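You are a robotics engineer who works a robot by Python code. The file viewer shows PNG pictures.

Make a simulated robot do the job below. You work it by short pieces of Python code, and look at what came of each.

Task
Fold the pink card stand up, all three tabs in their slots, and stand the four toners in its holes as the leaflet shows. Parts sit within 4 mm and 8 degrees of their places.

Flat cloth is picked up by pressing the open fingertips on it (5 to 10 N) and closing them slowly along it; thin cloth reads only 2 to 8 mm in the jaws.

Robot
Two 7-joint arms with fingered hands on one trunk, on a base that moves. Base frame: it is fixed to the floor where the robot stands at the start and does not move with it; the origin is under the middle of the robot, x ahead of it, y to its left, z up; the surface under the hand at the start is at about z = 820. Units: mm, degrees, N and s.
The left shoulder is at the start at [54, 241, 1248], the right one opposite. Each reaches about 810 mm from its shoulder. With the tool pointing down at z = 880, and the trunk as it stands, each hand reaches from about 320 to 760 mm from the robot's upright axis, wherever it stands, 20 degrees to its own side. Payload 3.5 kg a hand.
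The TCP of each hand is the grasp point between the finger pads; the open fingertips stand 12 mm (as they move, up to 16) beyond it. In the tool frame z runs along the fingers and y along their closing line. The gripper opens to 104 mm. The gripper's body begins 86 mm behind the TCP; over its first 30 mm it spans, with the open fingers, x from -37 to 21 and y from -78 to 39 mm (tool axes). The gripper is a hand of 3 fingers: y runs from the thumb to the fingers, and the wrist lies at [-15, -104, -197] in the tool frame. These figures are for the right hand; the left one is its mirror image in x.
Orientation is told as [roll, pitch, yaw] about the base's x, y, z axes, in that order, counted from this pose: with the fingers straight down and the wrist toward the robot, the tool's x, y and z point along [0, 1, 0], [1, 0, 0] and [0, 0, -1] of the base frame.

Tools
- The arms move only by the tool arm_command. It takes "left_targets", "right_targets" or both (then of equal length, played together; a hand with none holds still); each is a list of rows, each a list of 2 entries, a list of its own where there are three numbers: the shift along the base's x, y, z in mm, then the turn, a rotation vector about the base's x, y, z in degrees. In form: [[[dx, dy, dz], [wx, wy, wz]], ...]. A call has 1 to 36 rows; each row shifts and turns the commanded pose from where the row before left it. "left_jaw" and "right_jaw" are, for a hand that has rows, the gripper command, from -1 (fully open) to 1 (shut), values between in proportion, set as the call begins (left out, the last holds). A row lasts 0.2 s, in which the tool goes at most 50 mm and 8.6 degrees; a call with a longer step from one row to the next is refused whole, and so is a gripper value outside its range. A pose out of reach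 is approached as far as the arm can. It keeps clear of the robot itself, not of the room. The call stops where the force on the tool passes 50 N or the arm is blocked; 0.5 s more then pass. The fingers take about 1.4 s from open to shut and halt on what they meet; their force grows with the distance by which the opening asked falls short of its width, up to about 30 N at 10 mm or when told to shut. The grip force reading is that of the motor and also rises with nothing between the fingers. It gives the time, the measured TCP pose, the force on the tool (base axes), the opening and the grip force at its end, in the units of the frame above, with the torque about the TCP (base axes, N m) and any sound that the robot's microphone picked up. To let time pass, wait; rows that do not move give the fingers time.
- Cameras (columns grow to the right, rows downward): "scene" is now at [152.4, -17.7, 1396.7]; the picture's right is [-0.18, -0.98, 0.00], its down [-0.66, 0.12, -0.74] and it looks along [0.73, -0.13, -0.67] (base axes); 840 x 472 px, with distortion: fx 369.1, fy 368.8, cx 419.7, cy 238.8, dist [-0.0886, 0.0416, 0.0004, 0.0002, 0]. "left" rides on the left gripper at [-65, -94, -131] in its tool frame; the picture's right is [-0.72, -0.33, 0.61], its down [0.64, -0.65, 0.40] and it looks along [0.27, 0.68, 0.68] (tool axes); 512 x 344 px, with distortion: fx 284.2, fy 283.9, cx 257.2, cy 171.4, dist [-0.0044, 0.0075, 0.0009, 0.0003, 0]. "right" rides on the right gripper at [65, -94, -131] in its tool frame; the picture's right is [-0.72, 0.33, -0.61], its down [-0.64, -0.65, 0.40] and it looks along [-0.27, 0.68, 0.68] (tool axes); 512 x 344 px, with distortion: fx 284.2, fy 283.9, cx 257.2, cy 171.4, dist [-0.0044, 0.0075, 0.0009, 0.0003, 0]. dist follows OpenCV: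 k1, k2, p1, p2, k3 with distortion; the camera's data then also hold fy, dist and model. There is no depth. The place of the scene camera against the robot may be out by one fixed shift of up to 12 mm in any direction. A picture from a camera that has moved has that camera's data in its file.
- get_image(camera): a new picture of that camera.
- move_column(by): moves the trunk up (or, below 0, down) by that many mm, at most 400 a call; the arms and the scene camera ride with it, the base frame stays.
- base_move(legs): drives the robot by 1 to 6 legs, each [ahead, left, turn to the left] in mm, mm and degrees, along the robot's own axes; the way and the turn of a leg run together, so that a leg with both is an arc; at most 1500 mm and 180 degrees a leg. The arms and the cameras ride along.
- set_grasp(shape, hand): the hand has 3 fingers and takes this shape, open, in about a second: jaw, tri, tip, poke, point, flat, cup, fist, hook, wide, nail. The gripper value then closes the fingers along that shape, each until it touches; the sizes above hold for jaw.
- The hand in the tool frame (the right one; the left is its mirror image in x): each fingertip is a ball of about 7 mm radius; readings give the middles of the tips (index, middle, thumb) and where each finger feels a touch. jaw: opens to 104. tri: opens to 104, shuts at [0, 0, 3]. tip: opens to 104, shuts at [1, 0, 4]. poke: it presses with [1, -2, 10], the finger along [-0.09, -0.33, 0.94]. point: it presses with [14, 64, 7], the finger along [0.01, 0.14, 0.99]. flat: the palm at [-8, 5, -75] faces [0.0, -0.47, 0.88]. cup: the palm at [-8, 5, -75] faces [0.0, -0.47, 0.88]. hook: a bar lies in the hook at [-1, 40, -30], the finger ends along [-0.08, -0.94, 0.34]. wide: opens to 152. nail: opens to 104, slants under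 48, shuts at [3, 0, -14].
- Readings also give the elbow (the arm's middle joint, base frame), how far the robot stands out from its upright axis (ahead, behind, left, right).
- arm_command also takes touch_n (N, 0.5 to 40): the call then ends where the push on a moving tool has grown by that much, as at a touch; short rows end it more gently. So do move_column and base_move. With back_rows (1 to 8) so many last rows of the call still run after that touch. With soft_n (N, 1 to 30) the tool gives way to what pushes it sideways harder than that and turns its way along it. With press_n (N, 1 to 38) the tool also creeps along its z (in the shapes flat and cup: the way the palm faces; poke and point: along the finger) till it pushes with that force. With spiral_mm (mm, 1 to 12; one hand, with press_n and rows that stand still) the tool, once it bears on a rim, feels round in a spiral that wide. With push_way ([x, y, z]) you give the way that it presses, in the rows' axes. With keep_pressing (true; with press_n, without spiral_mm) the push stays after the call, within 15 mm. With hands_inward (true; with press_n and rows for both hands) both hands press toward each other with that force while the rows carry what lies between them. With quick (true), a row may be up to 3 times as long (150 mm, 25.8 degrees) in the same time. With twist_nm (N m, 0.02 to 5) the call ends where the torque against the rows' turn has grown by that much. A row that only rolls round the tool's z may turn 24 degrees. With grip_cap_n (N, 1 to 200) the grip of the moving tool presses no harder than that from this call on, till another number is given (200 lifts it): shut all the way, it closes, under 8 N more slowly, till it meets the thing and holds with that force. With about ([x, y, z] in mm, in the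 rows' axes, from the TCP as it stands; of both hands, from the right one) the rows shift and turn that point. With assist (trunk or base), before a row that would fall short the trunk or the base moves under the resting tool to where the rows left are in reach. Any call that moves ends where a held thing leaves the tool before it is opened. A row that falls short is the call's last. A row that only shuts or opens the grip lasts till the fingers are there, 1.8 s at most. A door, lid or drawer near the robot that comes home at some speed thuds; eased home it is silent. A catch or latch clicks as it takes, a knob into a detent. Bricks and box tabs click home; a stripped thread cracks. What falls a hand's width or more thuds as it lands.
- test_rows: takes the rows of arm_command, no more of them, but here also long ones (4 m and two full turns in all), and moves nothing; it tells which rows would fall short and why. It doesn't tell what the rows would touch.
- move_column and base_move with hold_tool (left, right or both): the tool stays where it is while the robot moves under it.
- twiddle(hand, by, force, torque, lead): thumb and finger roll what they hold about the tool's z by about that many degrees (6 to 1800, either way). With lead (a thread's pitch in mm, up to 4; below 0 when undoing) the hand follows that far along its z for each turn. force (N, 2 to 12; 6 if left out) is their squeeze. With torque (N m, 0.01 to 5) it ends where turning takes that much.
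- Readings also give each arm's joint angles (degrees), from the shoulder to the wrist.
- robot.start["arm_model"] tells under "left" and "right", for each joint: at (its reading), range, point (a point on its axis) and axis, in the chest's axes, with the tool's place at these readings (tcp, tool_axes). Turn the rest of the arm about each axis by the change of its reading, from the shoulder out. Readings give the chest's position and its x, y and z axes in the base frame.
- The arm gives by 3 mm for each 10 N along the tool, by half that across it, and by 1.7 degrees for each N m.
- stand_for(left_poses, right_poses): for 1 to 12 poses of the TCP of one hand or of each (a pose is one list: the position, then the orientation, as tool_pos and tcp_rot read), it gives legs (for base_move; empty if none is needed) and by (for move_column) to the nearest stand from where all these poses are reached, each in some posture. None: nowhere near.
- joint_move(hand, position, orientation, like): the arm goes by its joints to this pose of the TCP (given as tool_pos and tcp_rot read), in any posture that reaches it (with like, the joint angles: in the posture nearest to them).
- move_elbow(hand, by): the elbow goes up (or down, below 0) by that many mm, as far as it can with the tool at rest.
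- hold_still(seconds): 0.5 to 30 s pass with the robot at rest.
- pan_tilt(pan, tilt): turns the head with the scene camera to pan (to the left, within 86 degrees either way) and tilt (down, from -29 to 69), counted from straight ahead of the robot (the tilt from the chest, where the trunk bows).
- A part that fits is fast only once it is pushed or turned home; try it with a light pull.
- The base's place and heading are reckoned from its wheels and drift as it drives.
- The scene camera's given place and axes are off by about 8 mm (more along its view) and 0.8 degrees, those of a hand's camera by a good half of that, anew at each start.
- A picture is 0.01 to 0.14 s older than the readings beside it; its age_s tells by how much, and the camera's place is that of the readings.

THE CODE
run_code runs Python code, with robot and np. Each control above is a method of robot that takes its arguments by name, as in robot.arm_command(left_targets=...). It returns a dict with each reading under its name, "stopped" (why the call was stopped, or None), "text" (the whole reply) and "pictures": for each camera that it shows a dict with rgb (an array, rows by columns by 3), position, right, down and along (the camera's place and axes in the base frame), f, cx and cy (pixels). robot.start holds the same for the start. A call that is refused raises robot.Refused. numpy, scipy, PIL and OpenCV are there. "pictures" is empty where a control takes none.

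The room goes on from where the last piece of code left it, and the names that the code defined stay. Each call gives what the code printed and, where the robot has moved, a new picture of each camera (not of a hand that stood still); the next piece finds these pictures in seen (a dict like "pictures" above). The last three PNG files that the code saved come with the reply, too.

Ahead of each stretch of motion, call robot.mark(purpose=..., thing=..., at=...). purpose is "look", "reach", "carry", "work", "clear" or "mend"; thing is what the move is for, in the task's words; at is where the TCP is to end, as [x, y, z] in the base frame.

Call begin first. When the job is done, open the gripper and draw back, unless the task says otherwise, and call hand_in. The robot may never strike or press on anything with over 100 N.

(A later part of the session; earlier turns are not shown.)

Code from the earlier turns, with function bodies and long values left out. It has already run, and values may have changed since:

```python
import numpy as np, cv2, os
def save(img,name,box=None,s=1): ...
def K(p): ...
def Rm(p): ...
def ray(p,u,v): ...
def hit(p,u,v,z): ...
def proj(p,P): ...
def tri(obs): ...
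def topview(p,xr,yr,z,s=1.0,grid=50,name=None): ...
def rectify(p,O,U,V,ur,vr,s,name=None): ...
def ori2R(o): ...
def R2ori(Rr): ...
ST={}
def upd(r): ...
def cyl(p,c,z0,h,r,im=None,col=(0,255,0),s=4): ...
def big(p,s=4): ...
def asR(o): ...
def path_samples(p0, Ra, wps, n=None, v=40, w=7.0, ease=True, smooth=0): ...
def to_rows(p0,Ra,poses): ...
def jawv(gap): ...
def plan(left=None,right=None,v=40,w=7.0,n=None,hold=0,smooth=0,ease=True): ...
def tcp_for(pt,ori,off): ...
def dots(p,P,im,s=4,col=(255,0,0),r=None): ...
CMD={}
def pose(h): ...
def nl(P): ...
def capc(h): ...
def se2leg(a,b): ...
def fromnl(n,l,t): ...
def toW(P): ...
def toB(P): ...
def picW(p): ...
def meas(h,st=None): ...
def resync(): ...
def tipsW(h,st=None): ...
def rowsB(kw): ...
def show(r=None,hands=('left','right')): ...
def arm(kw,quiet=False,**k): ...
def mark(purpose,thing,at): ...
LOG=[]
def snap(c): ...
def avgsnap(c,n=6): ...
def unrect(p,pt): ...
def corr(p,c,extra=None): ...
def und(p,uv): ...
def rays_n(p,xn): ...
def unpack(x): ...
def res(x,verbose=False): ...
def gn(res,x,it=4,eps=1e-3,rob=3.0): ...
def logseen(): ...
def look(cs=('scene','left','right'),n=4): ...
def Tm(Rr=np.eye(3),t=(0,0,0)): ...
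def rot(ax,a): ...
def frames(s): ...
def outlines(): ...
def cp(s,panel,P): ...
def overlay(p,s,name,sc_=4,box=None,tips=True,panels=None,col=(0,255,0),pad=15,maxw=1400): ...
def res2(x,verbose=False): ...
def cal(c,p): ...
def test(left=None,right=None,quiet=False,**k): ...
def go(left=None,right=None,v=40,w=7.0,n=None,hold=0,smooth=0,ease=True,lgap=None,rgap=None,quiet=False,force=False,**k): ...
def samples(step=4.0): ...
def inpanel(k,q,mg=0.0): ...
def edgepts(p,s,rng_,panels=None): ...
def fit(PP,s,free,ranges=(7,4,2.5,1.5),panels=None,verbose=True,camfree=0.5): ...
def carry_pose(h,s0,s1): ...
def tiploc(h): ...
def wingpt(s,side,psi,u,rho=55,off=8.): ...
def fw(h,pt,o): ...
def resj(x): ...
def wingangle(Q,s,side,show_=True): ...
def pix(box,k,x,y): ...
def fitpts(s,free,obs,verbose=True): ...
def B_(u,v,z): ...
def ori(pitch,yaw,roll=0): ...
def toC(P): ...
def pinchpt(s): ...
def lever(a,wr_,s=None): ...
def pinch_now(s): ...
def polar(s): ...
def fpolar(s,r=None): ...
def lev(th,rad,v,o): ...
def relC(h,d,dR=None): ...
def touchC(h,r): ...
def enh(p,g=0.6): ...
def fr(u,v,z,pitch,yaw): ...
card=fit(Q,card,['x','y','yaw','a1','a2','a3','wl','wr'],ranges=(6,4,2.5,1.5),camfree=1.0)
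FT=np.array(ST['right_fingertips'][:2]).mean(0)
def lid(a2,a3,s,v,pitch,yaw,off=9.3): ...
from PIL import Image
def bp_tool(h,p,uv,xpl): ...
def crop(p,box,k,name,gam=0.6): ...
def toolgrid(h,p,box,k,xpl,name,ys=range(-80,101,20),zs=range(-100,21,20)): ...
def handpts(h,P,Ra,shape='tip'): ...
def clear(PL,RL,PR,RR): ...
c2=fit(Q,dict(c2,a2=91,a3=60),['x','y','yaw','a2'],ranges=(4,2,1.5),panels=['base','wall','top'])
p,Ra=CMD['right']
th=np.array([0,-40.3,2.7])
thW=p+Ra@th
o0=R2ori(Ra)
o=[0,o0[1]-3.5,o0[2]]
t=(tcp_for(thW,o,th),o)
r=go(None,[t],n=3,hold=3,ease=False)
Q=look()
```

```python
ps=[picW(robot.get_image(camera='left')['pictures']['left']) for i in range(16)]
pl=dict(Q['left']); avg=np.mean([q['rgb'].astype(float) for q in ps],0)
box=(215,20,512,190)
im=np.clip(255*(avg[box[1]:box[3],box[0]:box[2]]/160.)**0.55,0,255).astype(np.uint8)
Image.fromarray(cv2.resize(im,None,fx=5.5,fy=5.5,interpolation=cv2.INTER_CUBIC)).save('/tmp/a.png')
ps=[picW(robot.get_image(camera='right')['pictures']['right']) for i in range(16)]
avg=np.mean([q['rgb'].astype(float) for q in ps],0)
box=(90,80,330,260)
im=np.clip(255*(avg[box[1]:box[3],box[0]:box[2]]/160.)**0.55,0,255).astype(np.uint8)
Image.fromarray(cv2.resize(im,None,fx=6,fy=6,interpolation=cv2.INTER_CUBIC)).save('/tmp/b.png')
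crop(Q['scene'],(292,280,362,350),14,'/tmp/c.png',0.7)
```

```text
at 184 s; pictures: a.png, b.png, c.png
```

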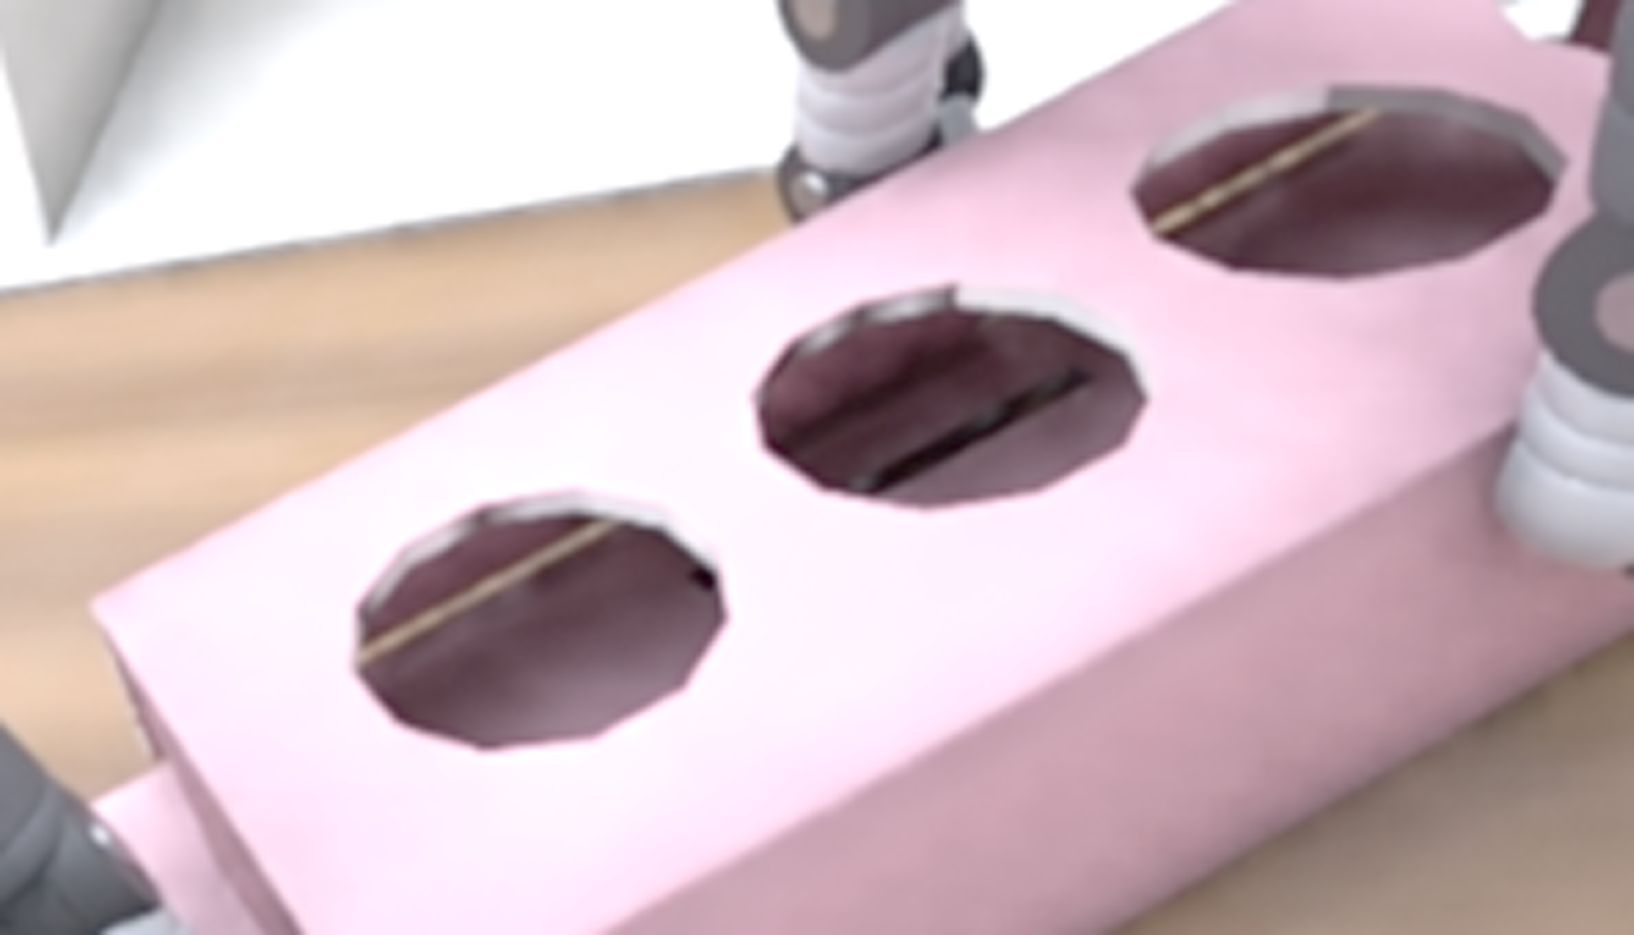

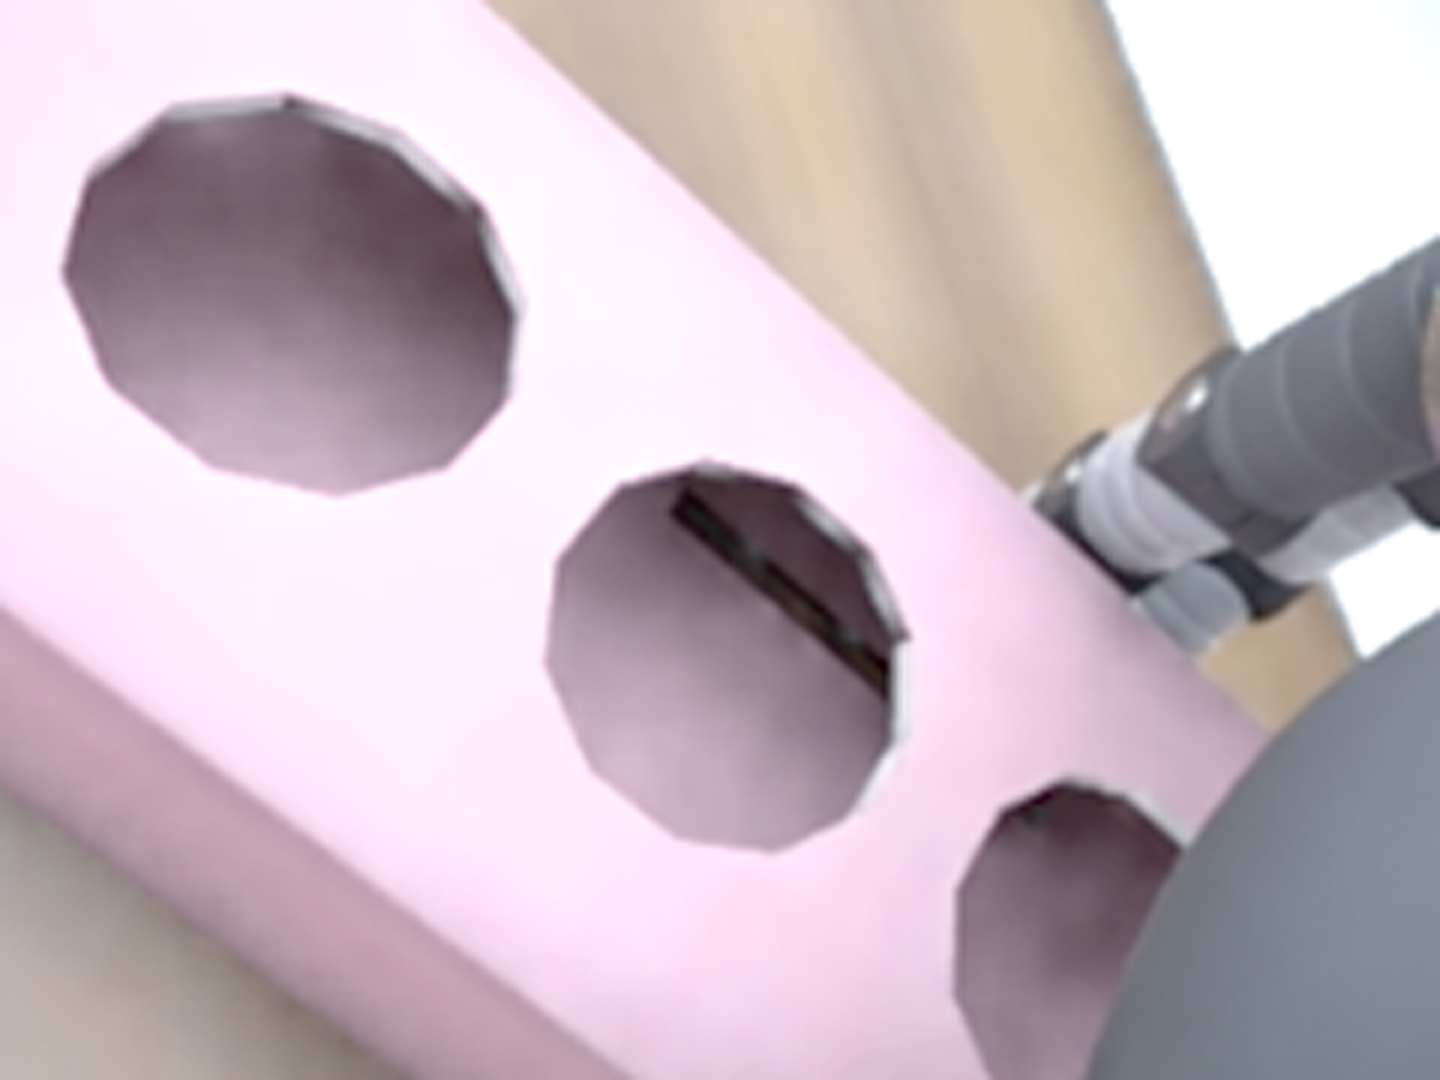

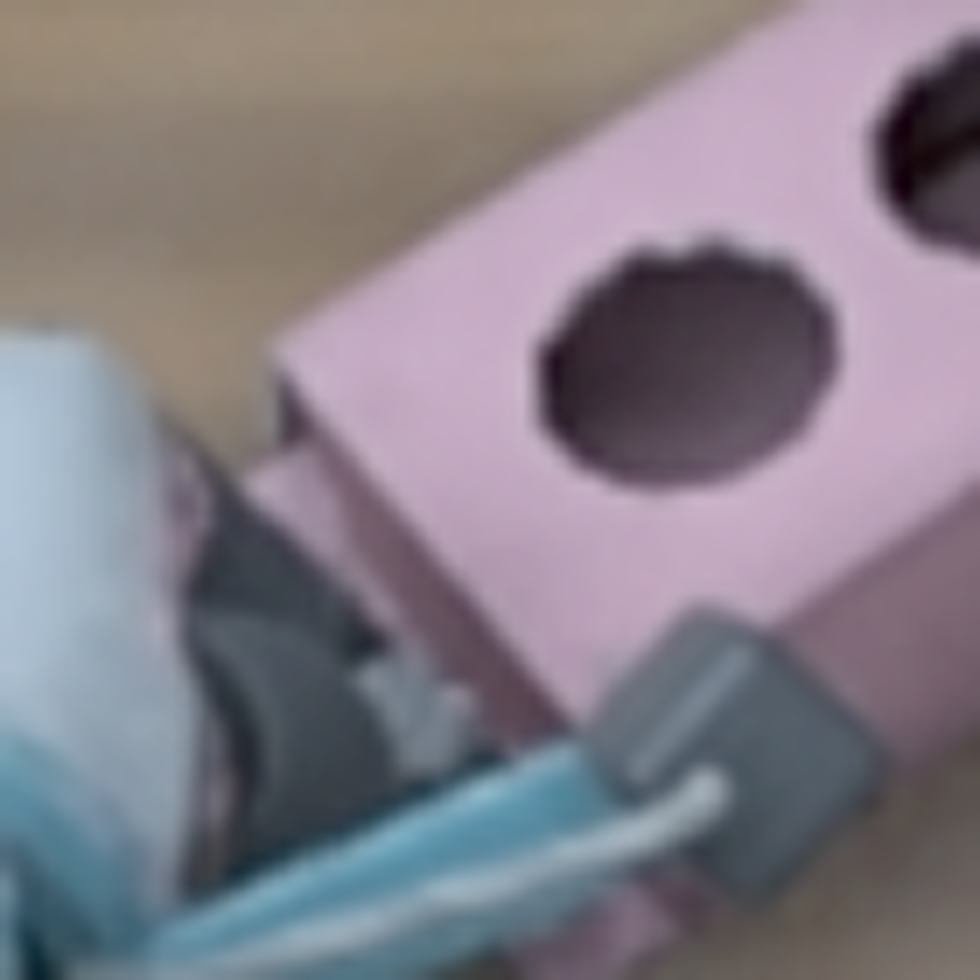

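```python
for i,l in enumerate(LOG[-8:]): print(len(LOG)-8+i,l['cam'],l['st']['time_s'])
L1=[l for l in LOG if l['cam']=='left'][-2:]
from scipy.ndimage import map_coordinates
for l in L1:
    p=cal('left',l['p']); im=p['rgb'].astype(float)
    for v0,v1 in ((35,58),(-100,-62)):
        us=np.arange(76,104,0.5); prof=[]
        for u in us:
            X=np.array([B_(u,v,0) for v in np.linspace(v0,v1,15)]); uv=proj(p,X)
            prof.append([np.mean(map_coordinates(im[...,c],[uv[:,1],uv[:,0]],order=1)) for c in range(3)])
        prof=np.array(prof); g=prof[:,1]; 
        print(l['st']['time_s'],(v0,v1),'peak u',us[np.argmax(g[8:-14])+8],g[12:44].round().astype(int).tolist())
    uv=proj(p,np.array([B_(125,60,-2.6)]))[0]; print('table',im[int(uv[1]),int(uv[0])])
S2=[l for l in LOG if l['cam']=='scene'][-2:]
a,b=[cv2.resize(np.ascontiguousarray(l['p']['rgb'][228:360,292:452]),None,fx=8,fy=8,interpolation=cv2.INTER_CUBIC).astype(float).mean(2) for l in S2]
print([l['p']['position'].round(2) for l in S2])
Image.fromarray(np.clip(np.dstack([a,b,b])*1.3,0,255).astype(np.uint8)).save('/tmp/a.png')
```

```text
122 left 175.2
123 right 175.2
124 scene 179.7
125 left 179.7
126 right 179.7
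127 scene 184.3
128 left 184.3
129 right 184.3
179.7 (35, 58) peak u 91.0 [13, 13, 13, 13, 12, 12, 11, 11, 10, 10, 10, 10, 11, 14, 21, 30, 39, 46, 46, 42, 34, 24, 17, 13, 12, 14, 16, 18, 21, 24, 27, 30]
179.7 (-100, -62) peak u 90.5 [19, 19, 19, 19, 19, 19, 19, 18, 18, 18, 18, 19, 21, 25, 31, 39, 45, 48, 47, 43, 36, 31, 27, 27, 29, 32, 35, 39, 42, 45, 49, 52]
table [200. 150. 175.]
184.3 (35, 58) peak u 90.5 [17, 17, 17, 17, 17, 17, 17, 16, 16, 16, 16, 16, 18, 22, 29, 37, 46, 52, 51, 45, 36, 27, 20, 16, 14, 14, 15, 16, 16, 17, 19, 21]
184.3 (-100, -62) peak u 92.0 [20, 21, 22, 22, 23, 23, 24, 23, 22, 22, 21, 19, 18, 18, 21, 26, 33, 41, 49, 53, 53, 49, 42, 35, 29, 26, 25, 25, 27, 29, 31, 34]
table [206. 155. 181.]
[array([ 239.56,  -40.14, 1376.5 ]), array([ 239.54,  -40.24, 1376.5 ])]
at 184 s; pictures: a.png
```

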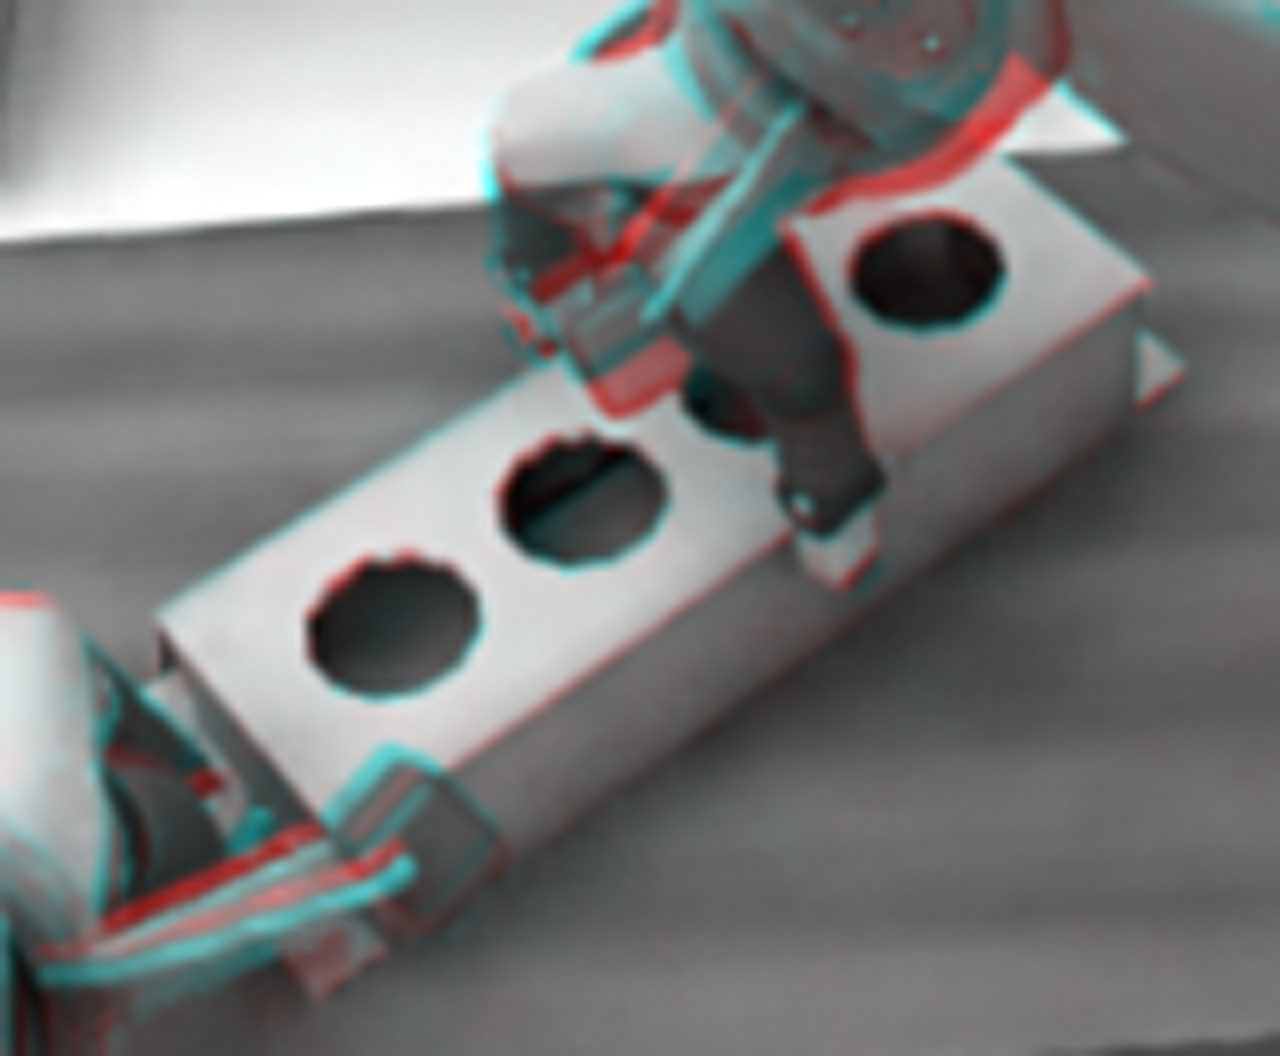

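```python
p,Ra=CMD['right']; th=np.array([0,-43,2.7]); thW=p+Ra@th; o0=R2ori(Ra); print(o0)
o=[0,o0[1]-5.5,o0[2]]; t=(tcp_for(thW,o,th)+frames(card)['base'][:3,:3]@np.array([-2.5,0,0]),o)
mark('mend','pink card stand: lift the front tab over the lip',t[0])
r=go(None,[t],n=6,hold=2,ease=False,rgap=40,grip_cap_n=30)
CMD['right']=(t[0].copy(),asR(t[1]))
print(ST['right_fingertips'],r['right_touch'])
show(None,['left'])
Q=look()
for c in ('scene','left'): overlay(Q[c],dict(card,a3=75),f'/tmp/o_{c}.png',col=None)
print(toC(tipsW('left')),toC(tipsW('right')), toC(CMD['right'][0]+CMD['right'][1]@FT))
```

```text
[-0.   9.  49.4]
t 186.0 stopped: None
right pos [635.8  64.  863.6] rot [-0.3  4.  49.7] F [-0.21  0.52 -0.19] T [-0.15  0.13 -0.03] gap 59.2 grip 30.2 
   tipsW [[661.0, 101.1, 856.4], [673.8, 92.1, 856.8], [612.9, 36.6, 862.6]] q [63.5, 9.4, -69.0, 69.4, 45.1, -59.6, 18.0]
   touchW [[657.3, 99.8, 854.6], [671.4, 88.5, 856.7], [616.5, 41.0, 862.4]]
[[4.8, 45.0, 4.0], [-10.8, 46.4, 3.6], [-0.2, -35.5, 3.5]] [[6.8, 41.8, 6.1], [-11.3, 42.1, 4.0], [-0.1, -29.8, 3.3]]
t 186.0 stopped: None
left pos [532.4 141.3 834. ] rot [-24.2   0.3  43.9] F [-4.7  -2.14 19.3 ] T [0.07 0.03 0.  ] gap 0.0 grip 20.2 
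   tipsW [[529.5, 133.5, 837.0], [510.5, 163.7, 883.7], [532.6, 149.0, 831.9]] q [62.6, 36.0, -96.4, 110.9, 10.5, -76.5, 132.0]
/tmp/o_scene.png box (288, 227, 455, 367) scale 7.857
/tmp/o_left.png box (207, 0, 512, 288) scale 3.819
[[ 15.3 114.3  12.9]
 [ 25.4 148.5  59.6]
 [ 28.9 122.2   7.8]] [[ 77.9  -5.9  32.3]
 [ 79.6 -21.4  32.7]
 [ -2.3 -12.4  38.5]] [ 89.2 -14.   33.8]
at 186 s; pictures: scene, right, o_scene.png, o_left.png
```

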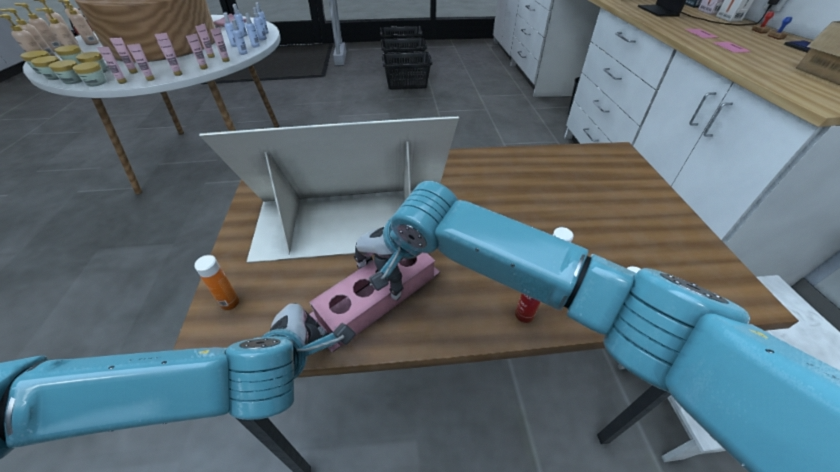

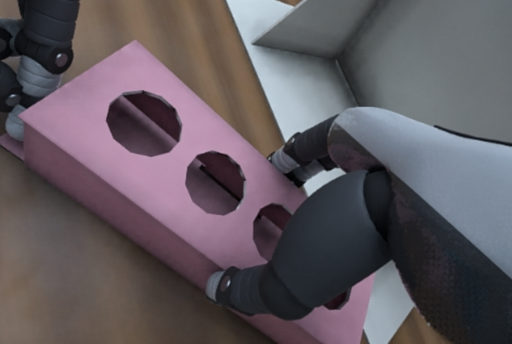

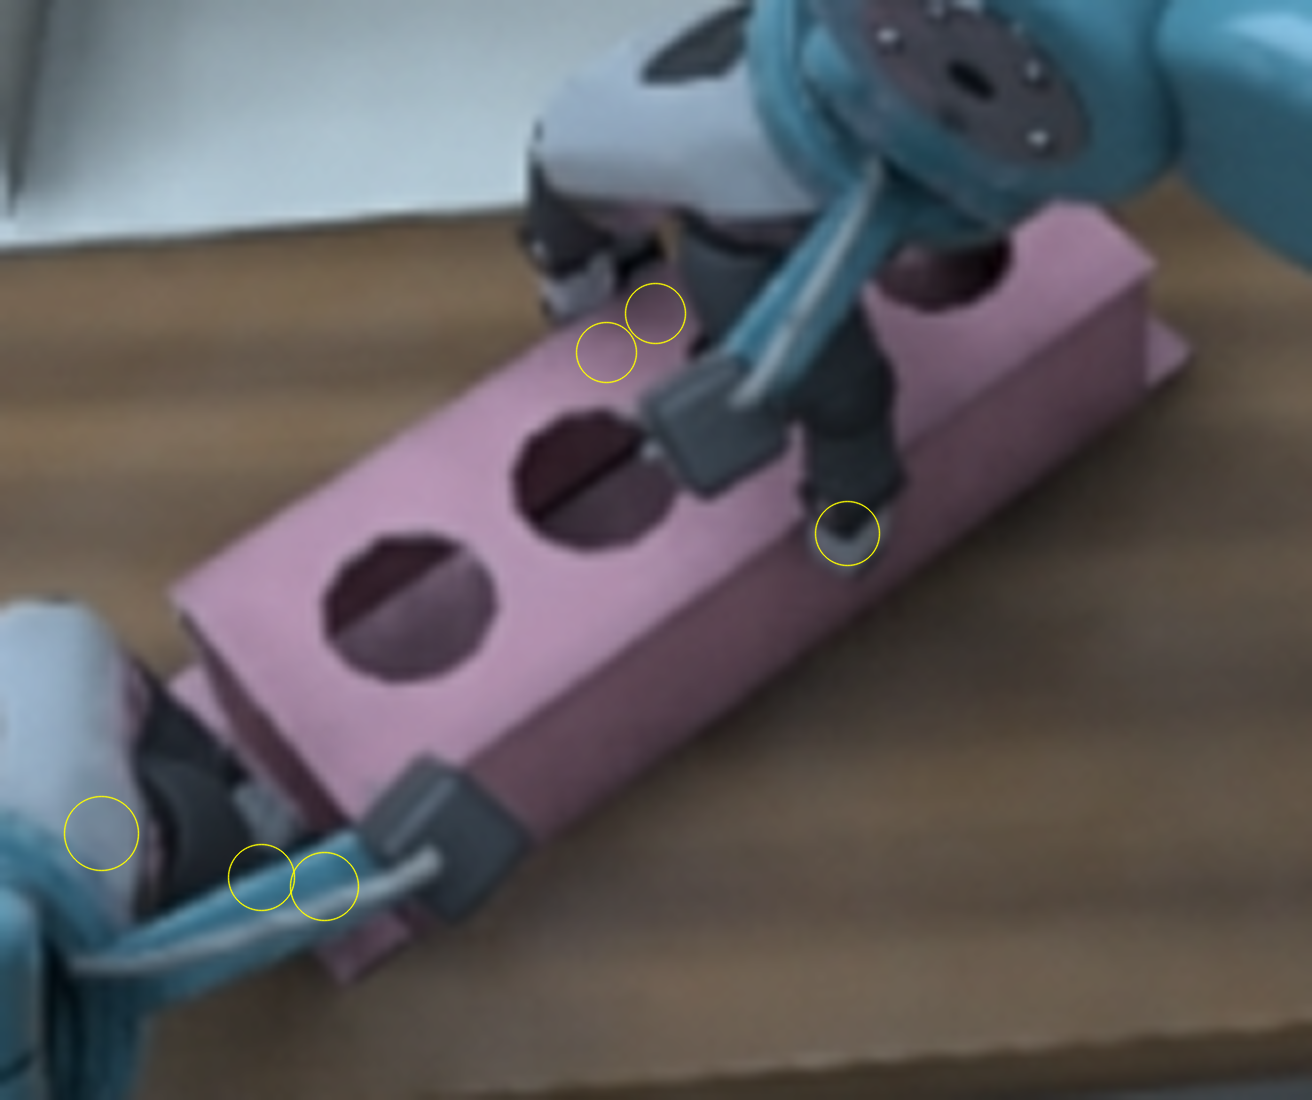

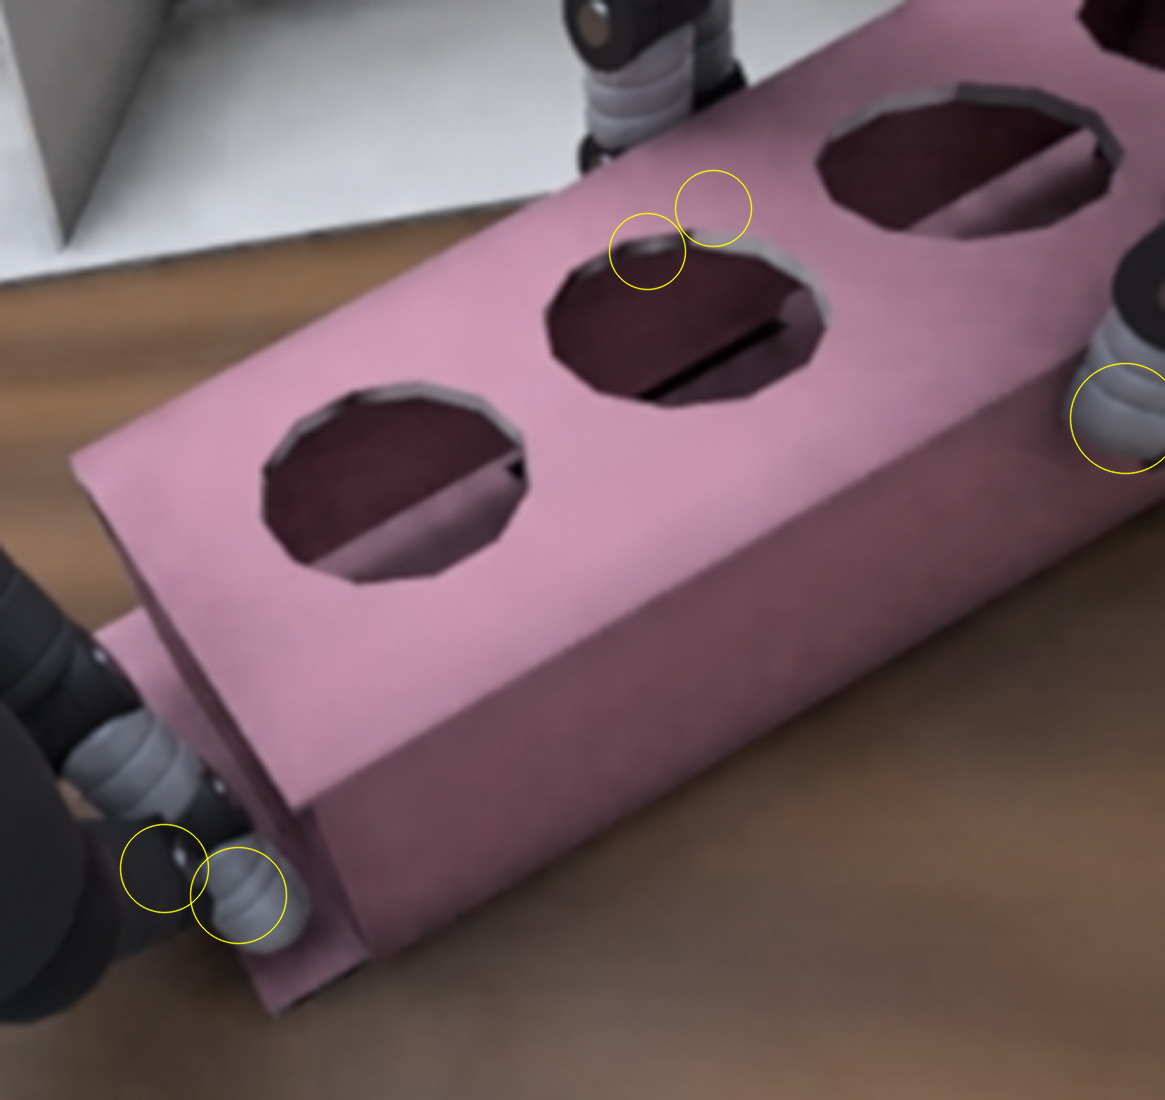

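```python
p,Ra=CMD['right']; th=np.array([0,-41,3.0]); thW=p+Ra@th; o0=R2ori(Ra); print(o0)
o=[0,o0[1]+8,o0[2]]; Bc=frames(card)['base'][:3,:3]
t1=(tcp_for(thW,o,th)+Bc@np.array([-1,0,-1]),o); t2=(t1[0]+[0,0,-4],o)
mark('work','pink card stand: press the front tab into its slot',t2[0])
r=go(None,[t1,t2],n=7,hold=1,ease=False,touch_n=24)
print(ST['right_fingertips'],r['right_touch'])
show(None,['left'])
Q=look()
for c in Q: overlay(Q[c],dict(card,a3=90),f'/tmp/o_{c}.png',col=None)
print(toC(tipsW('left')),toC(tipsW('right')), toC(CMD['right'][0]+CMD['right'][1]@FT))
```

```text
[-0.   3.5 49.4]
t 187.8 stopped: None
right pos [636.   64.8 857.5] rot [ 0.1  9.9 49.8] F [ 0.41 -2.63 10.  ] T [ 0.55 -0.51 -0.06] gap 59.3 grip 30.1 
   tipsW [[661.5, 103.6, 845.2], [673.3, 92.2, 846.0], [613.1, 37.5, 860.2]] q [65.8, 4.8, -69.0, 60.5, 49.3, -62.9, 13.4]
   touchW [[657.9, 99.7, 845.8], [672.2, 89.0, 845.8], [615.6, 41.8, 862.5]]
[[5.6, 47.6, 4.2], [-10.8, 46.4, 3.6], [-0.2, -35.5, 3.5]] [[5.8, 42.2, 4.5], [-12.0, 43.3, 4.3], [0.7, -31.1, 0.4]]
t 187.8 stopped: None
left pos [532.2 141.1 833.9] rot [-24.2   0.2  43.9] F [-3.24 -2.02 17.9 ] T [0.09 0.03 0.05] gap 0.0 grip 20.4 
   tipsW [[529.3, 133.4, 836.9], [510.3, 163.5, 883.6], [533.0, 149.1, 832.8]] q [62.6, 35.9, -96.4, 110.8, 10.4, -76.5, 132.0]
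/tmp/o_scene.png box (288, 227, 454, 367) scale 7.857
/tmp/o_left.png box (207, 0, 512, 288) scale 3.819
/tmp/o_right.png box (0, 28, 387, 344) scale 3.481
[[ 15.  114.3  12.8]
 [ 25.  148.5  59.5]
 [ 29.3 122.    8.7]] [[ 80.1  -4.5  21.1]
 [ 79.4 -20.9  21.9]
 [ -1.5 -12.   36.1]] [ 86.3 -14.1  15.3]
at 188 s; pictures: scene, right, o_scene.png, o_left.png, o_right.png
```

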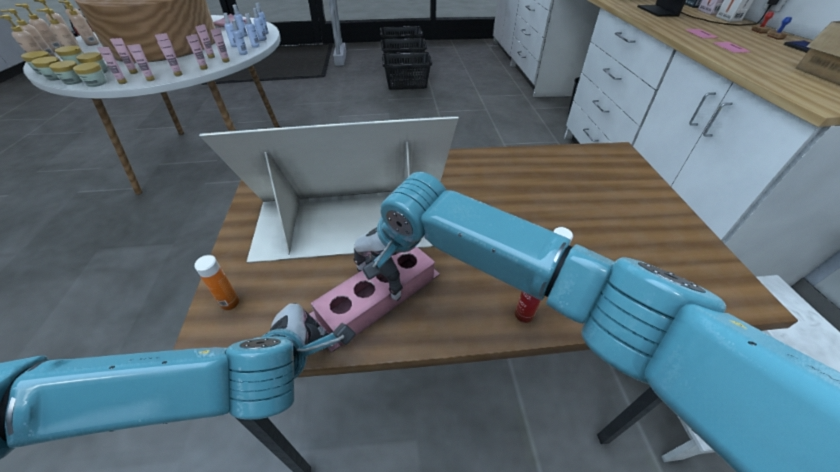

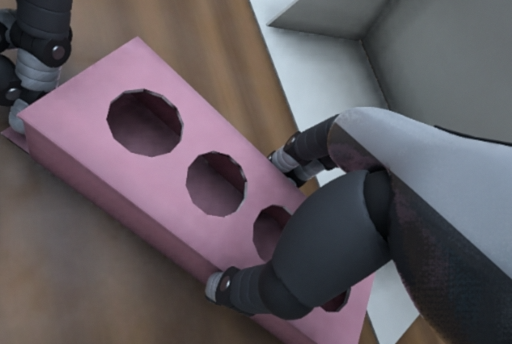

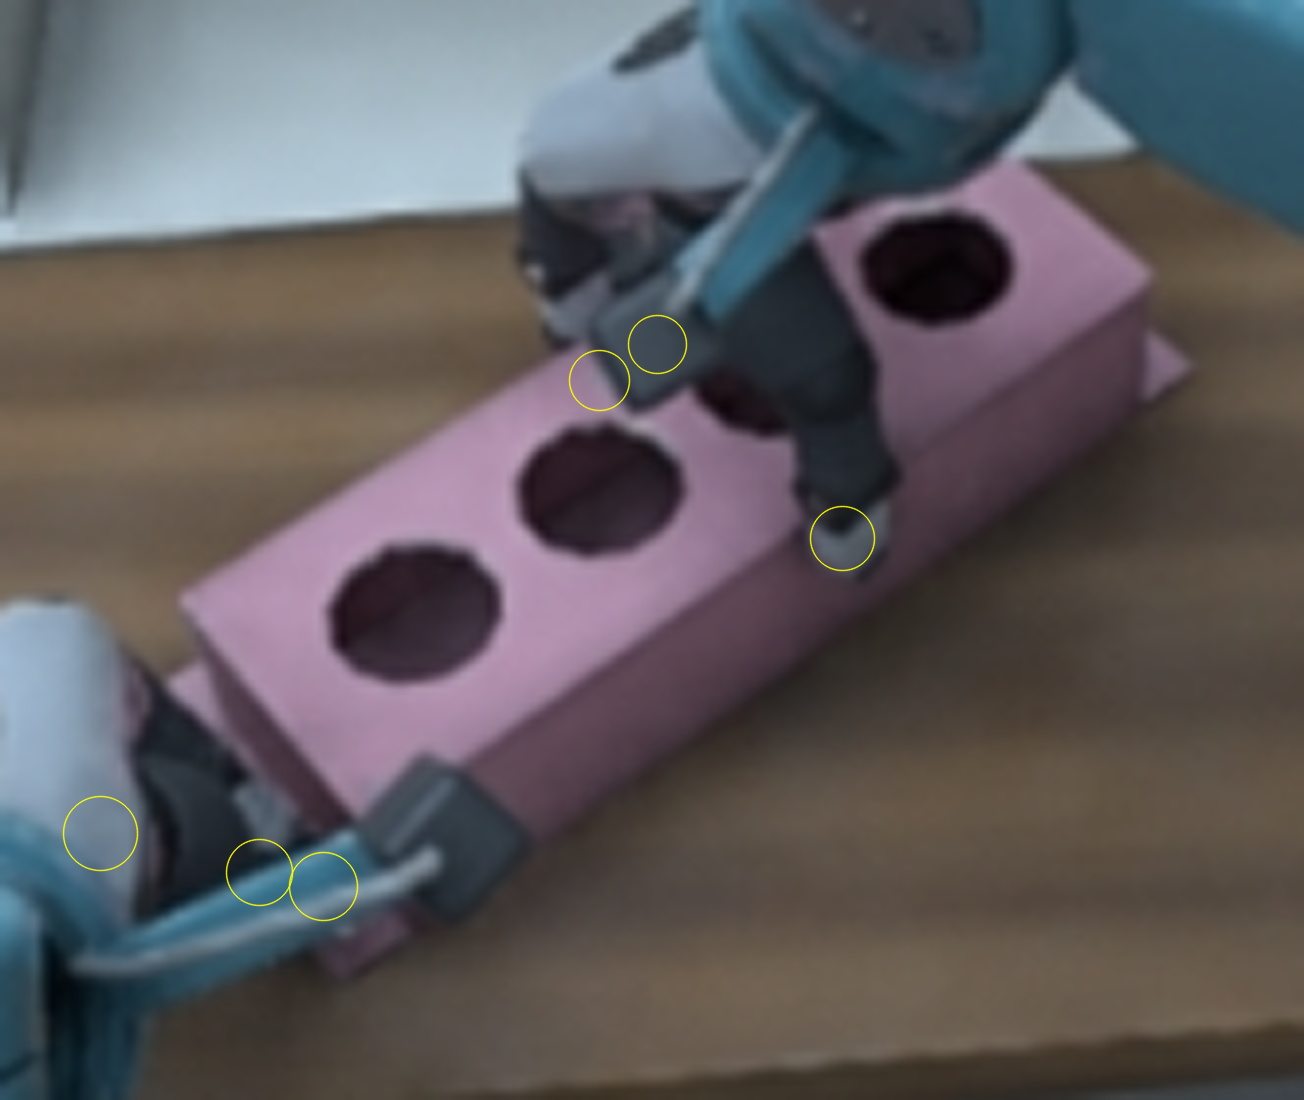

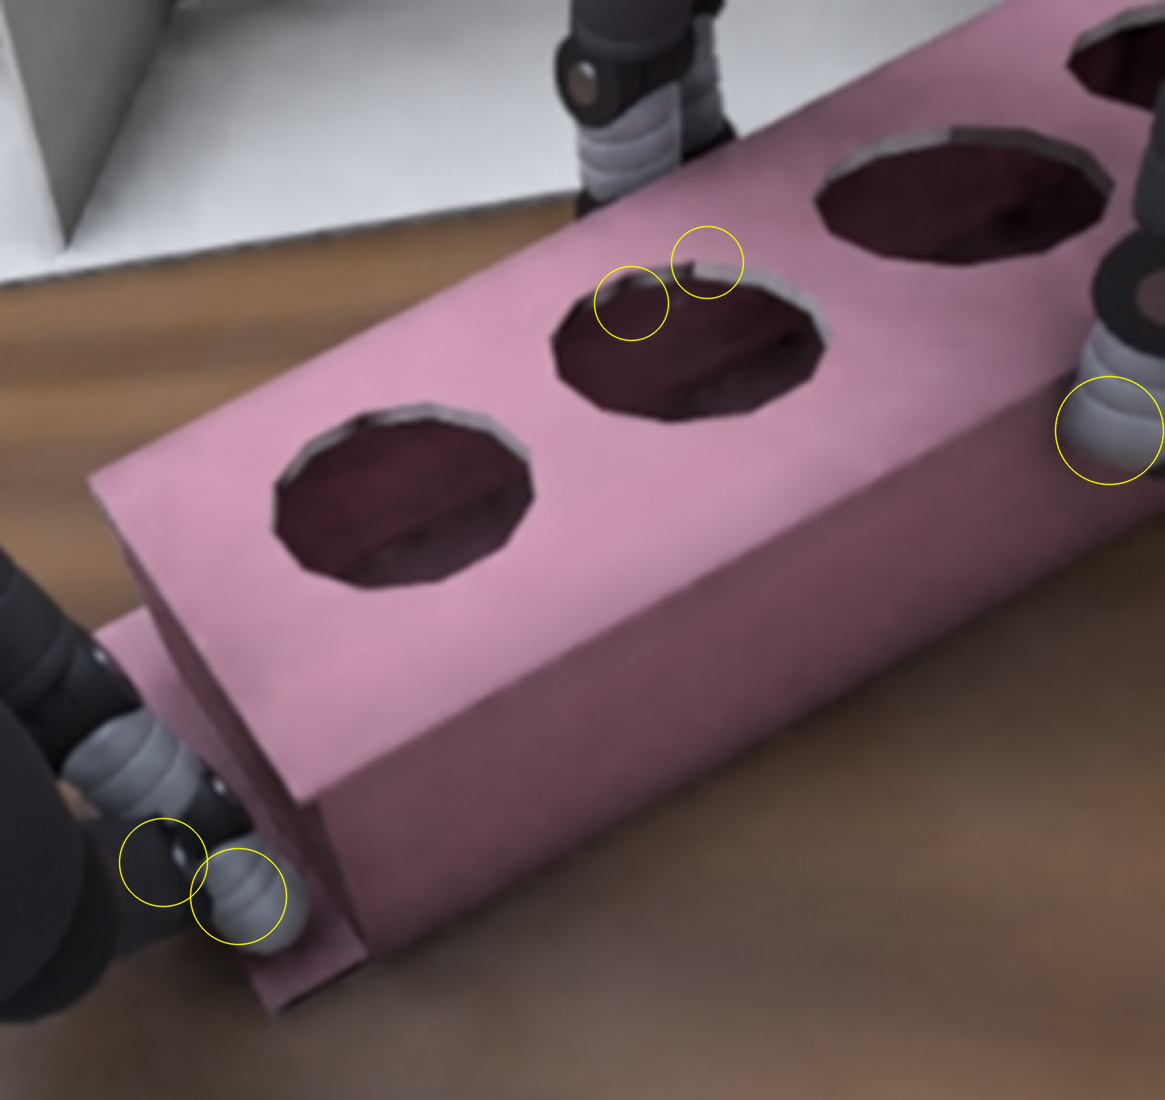

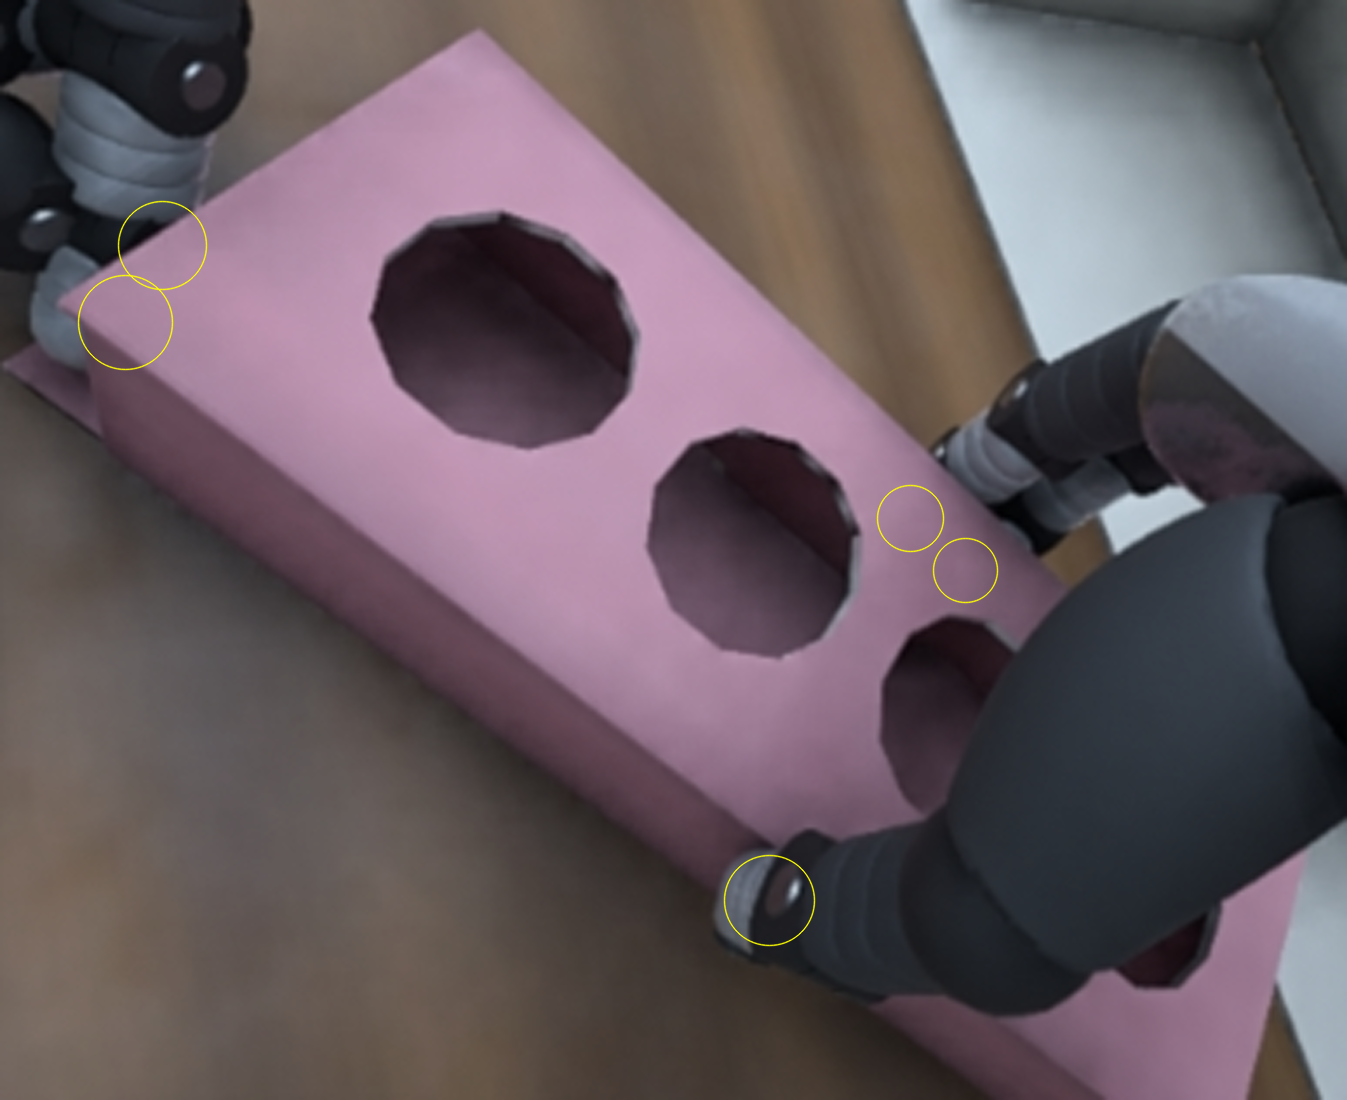

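```python
print([l for l in r['text'].split('\n') if 'hear' in l or 'click' in l])
c3=fit(Q,dict(card,x=607,y=49,yaw=49.5,a1=89.5,a2=89,a3=90),['x','y','yaw','a1','a2'],ranges=(4,2,1.5),panels=['base','wall','top'])
def avgpic(c,n=16):
    return np.mean([robot.get_image(camera=c)['pictures'][c]['rgb'].astype(float) for i in range(n)],0)
def zoom(avg,box,k,name,top=160.,gam=0.55,p=None,lines=()):
    im=np.clip(255*(avg[box[1]:box[3],box[0]:box[2]]/top)**gam,0,255).astype(np.uint8)
    im=cv2.resize(im,None,fx=k,fy=k,interpolation=cv2.INTER_CUBIC)
    for X,col in lines:
        uv=((proj(p,np.array(X))-np.array(box[:2])+0.5)*k-0.5).round().astype(int)
        for i in range(len(uv)-1): cv2.line(im,tuple(map(int,uv[i])),tuple(map(int,uv[i+1])),col,1,cv2.LINE_AA)
    Image.fromarray(im).save(name)
AL=avgpic('left'); AR=avgpic('right')
zoom(AL,(265,20,512,165),6.5,'/tmp/a.png',top=70,gam=0.8)
zoom(AR,(95,80,310,250),6.5,'/tmp/b.png',top=130,gam=0.7)
overlay(Q['scene'],c3,'/tmp/c.png')
```

```text
[]
{'x': 608.2, 'y': 48.3, 'yaw': 48.9, 'a1': 87.4, 'a2': 90.9, 'a3': 90, 'wl': 90, 'wr': 90, 'z': 0, 'pitch': 0, 'roll': 0} n {'scene': 108, 'left': 23, 'right': 29} med 0.12 ex [[-0.0, 0.0, 0.3], [0.1, -0.3, 1.0], [-0.1, 0.2, 1.0]]
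/tmp/c.png box (287, 225, 453, 366) scale 7.801
at 188 s; pictures: a.png, b.png, c.png
```

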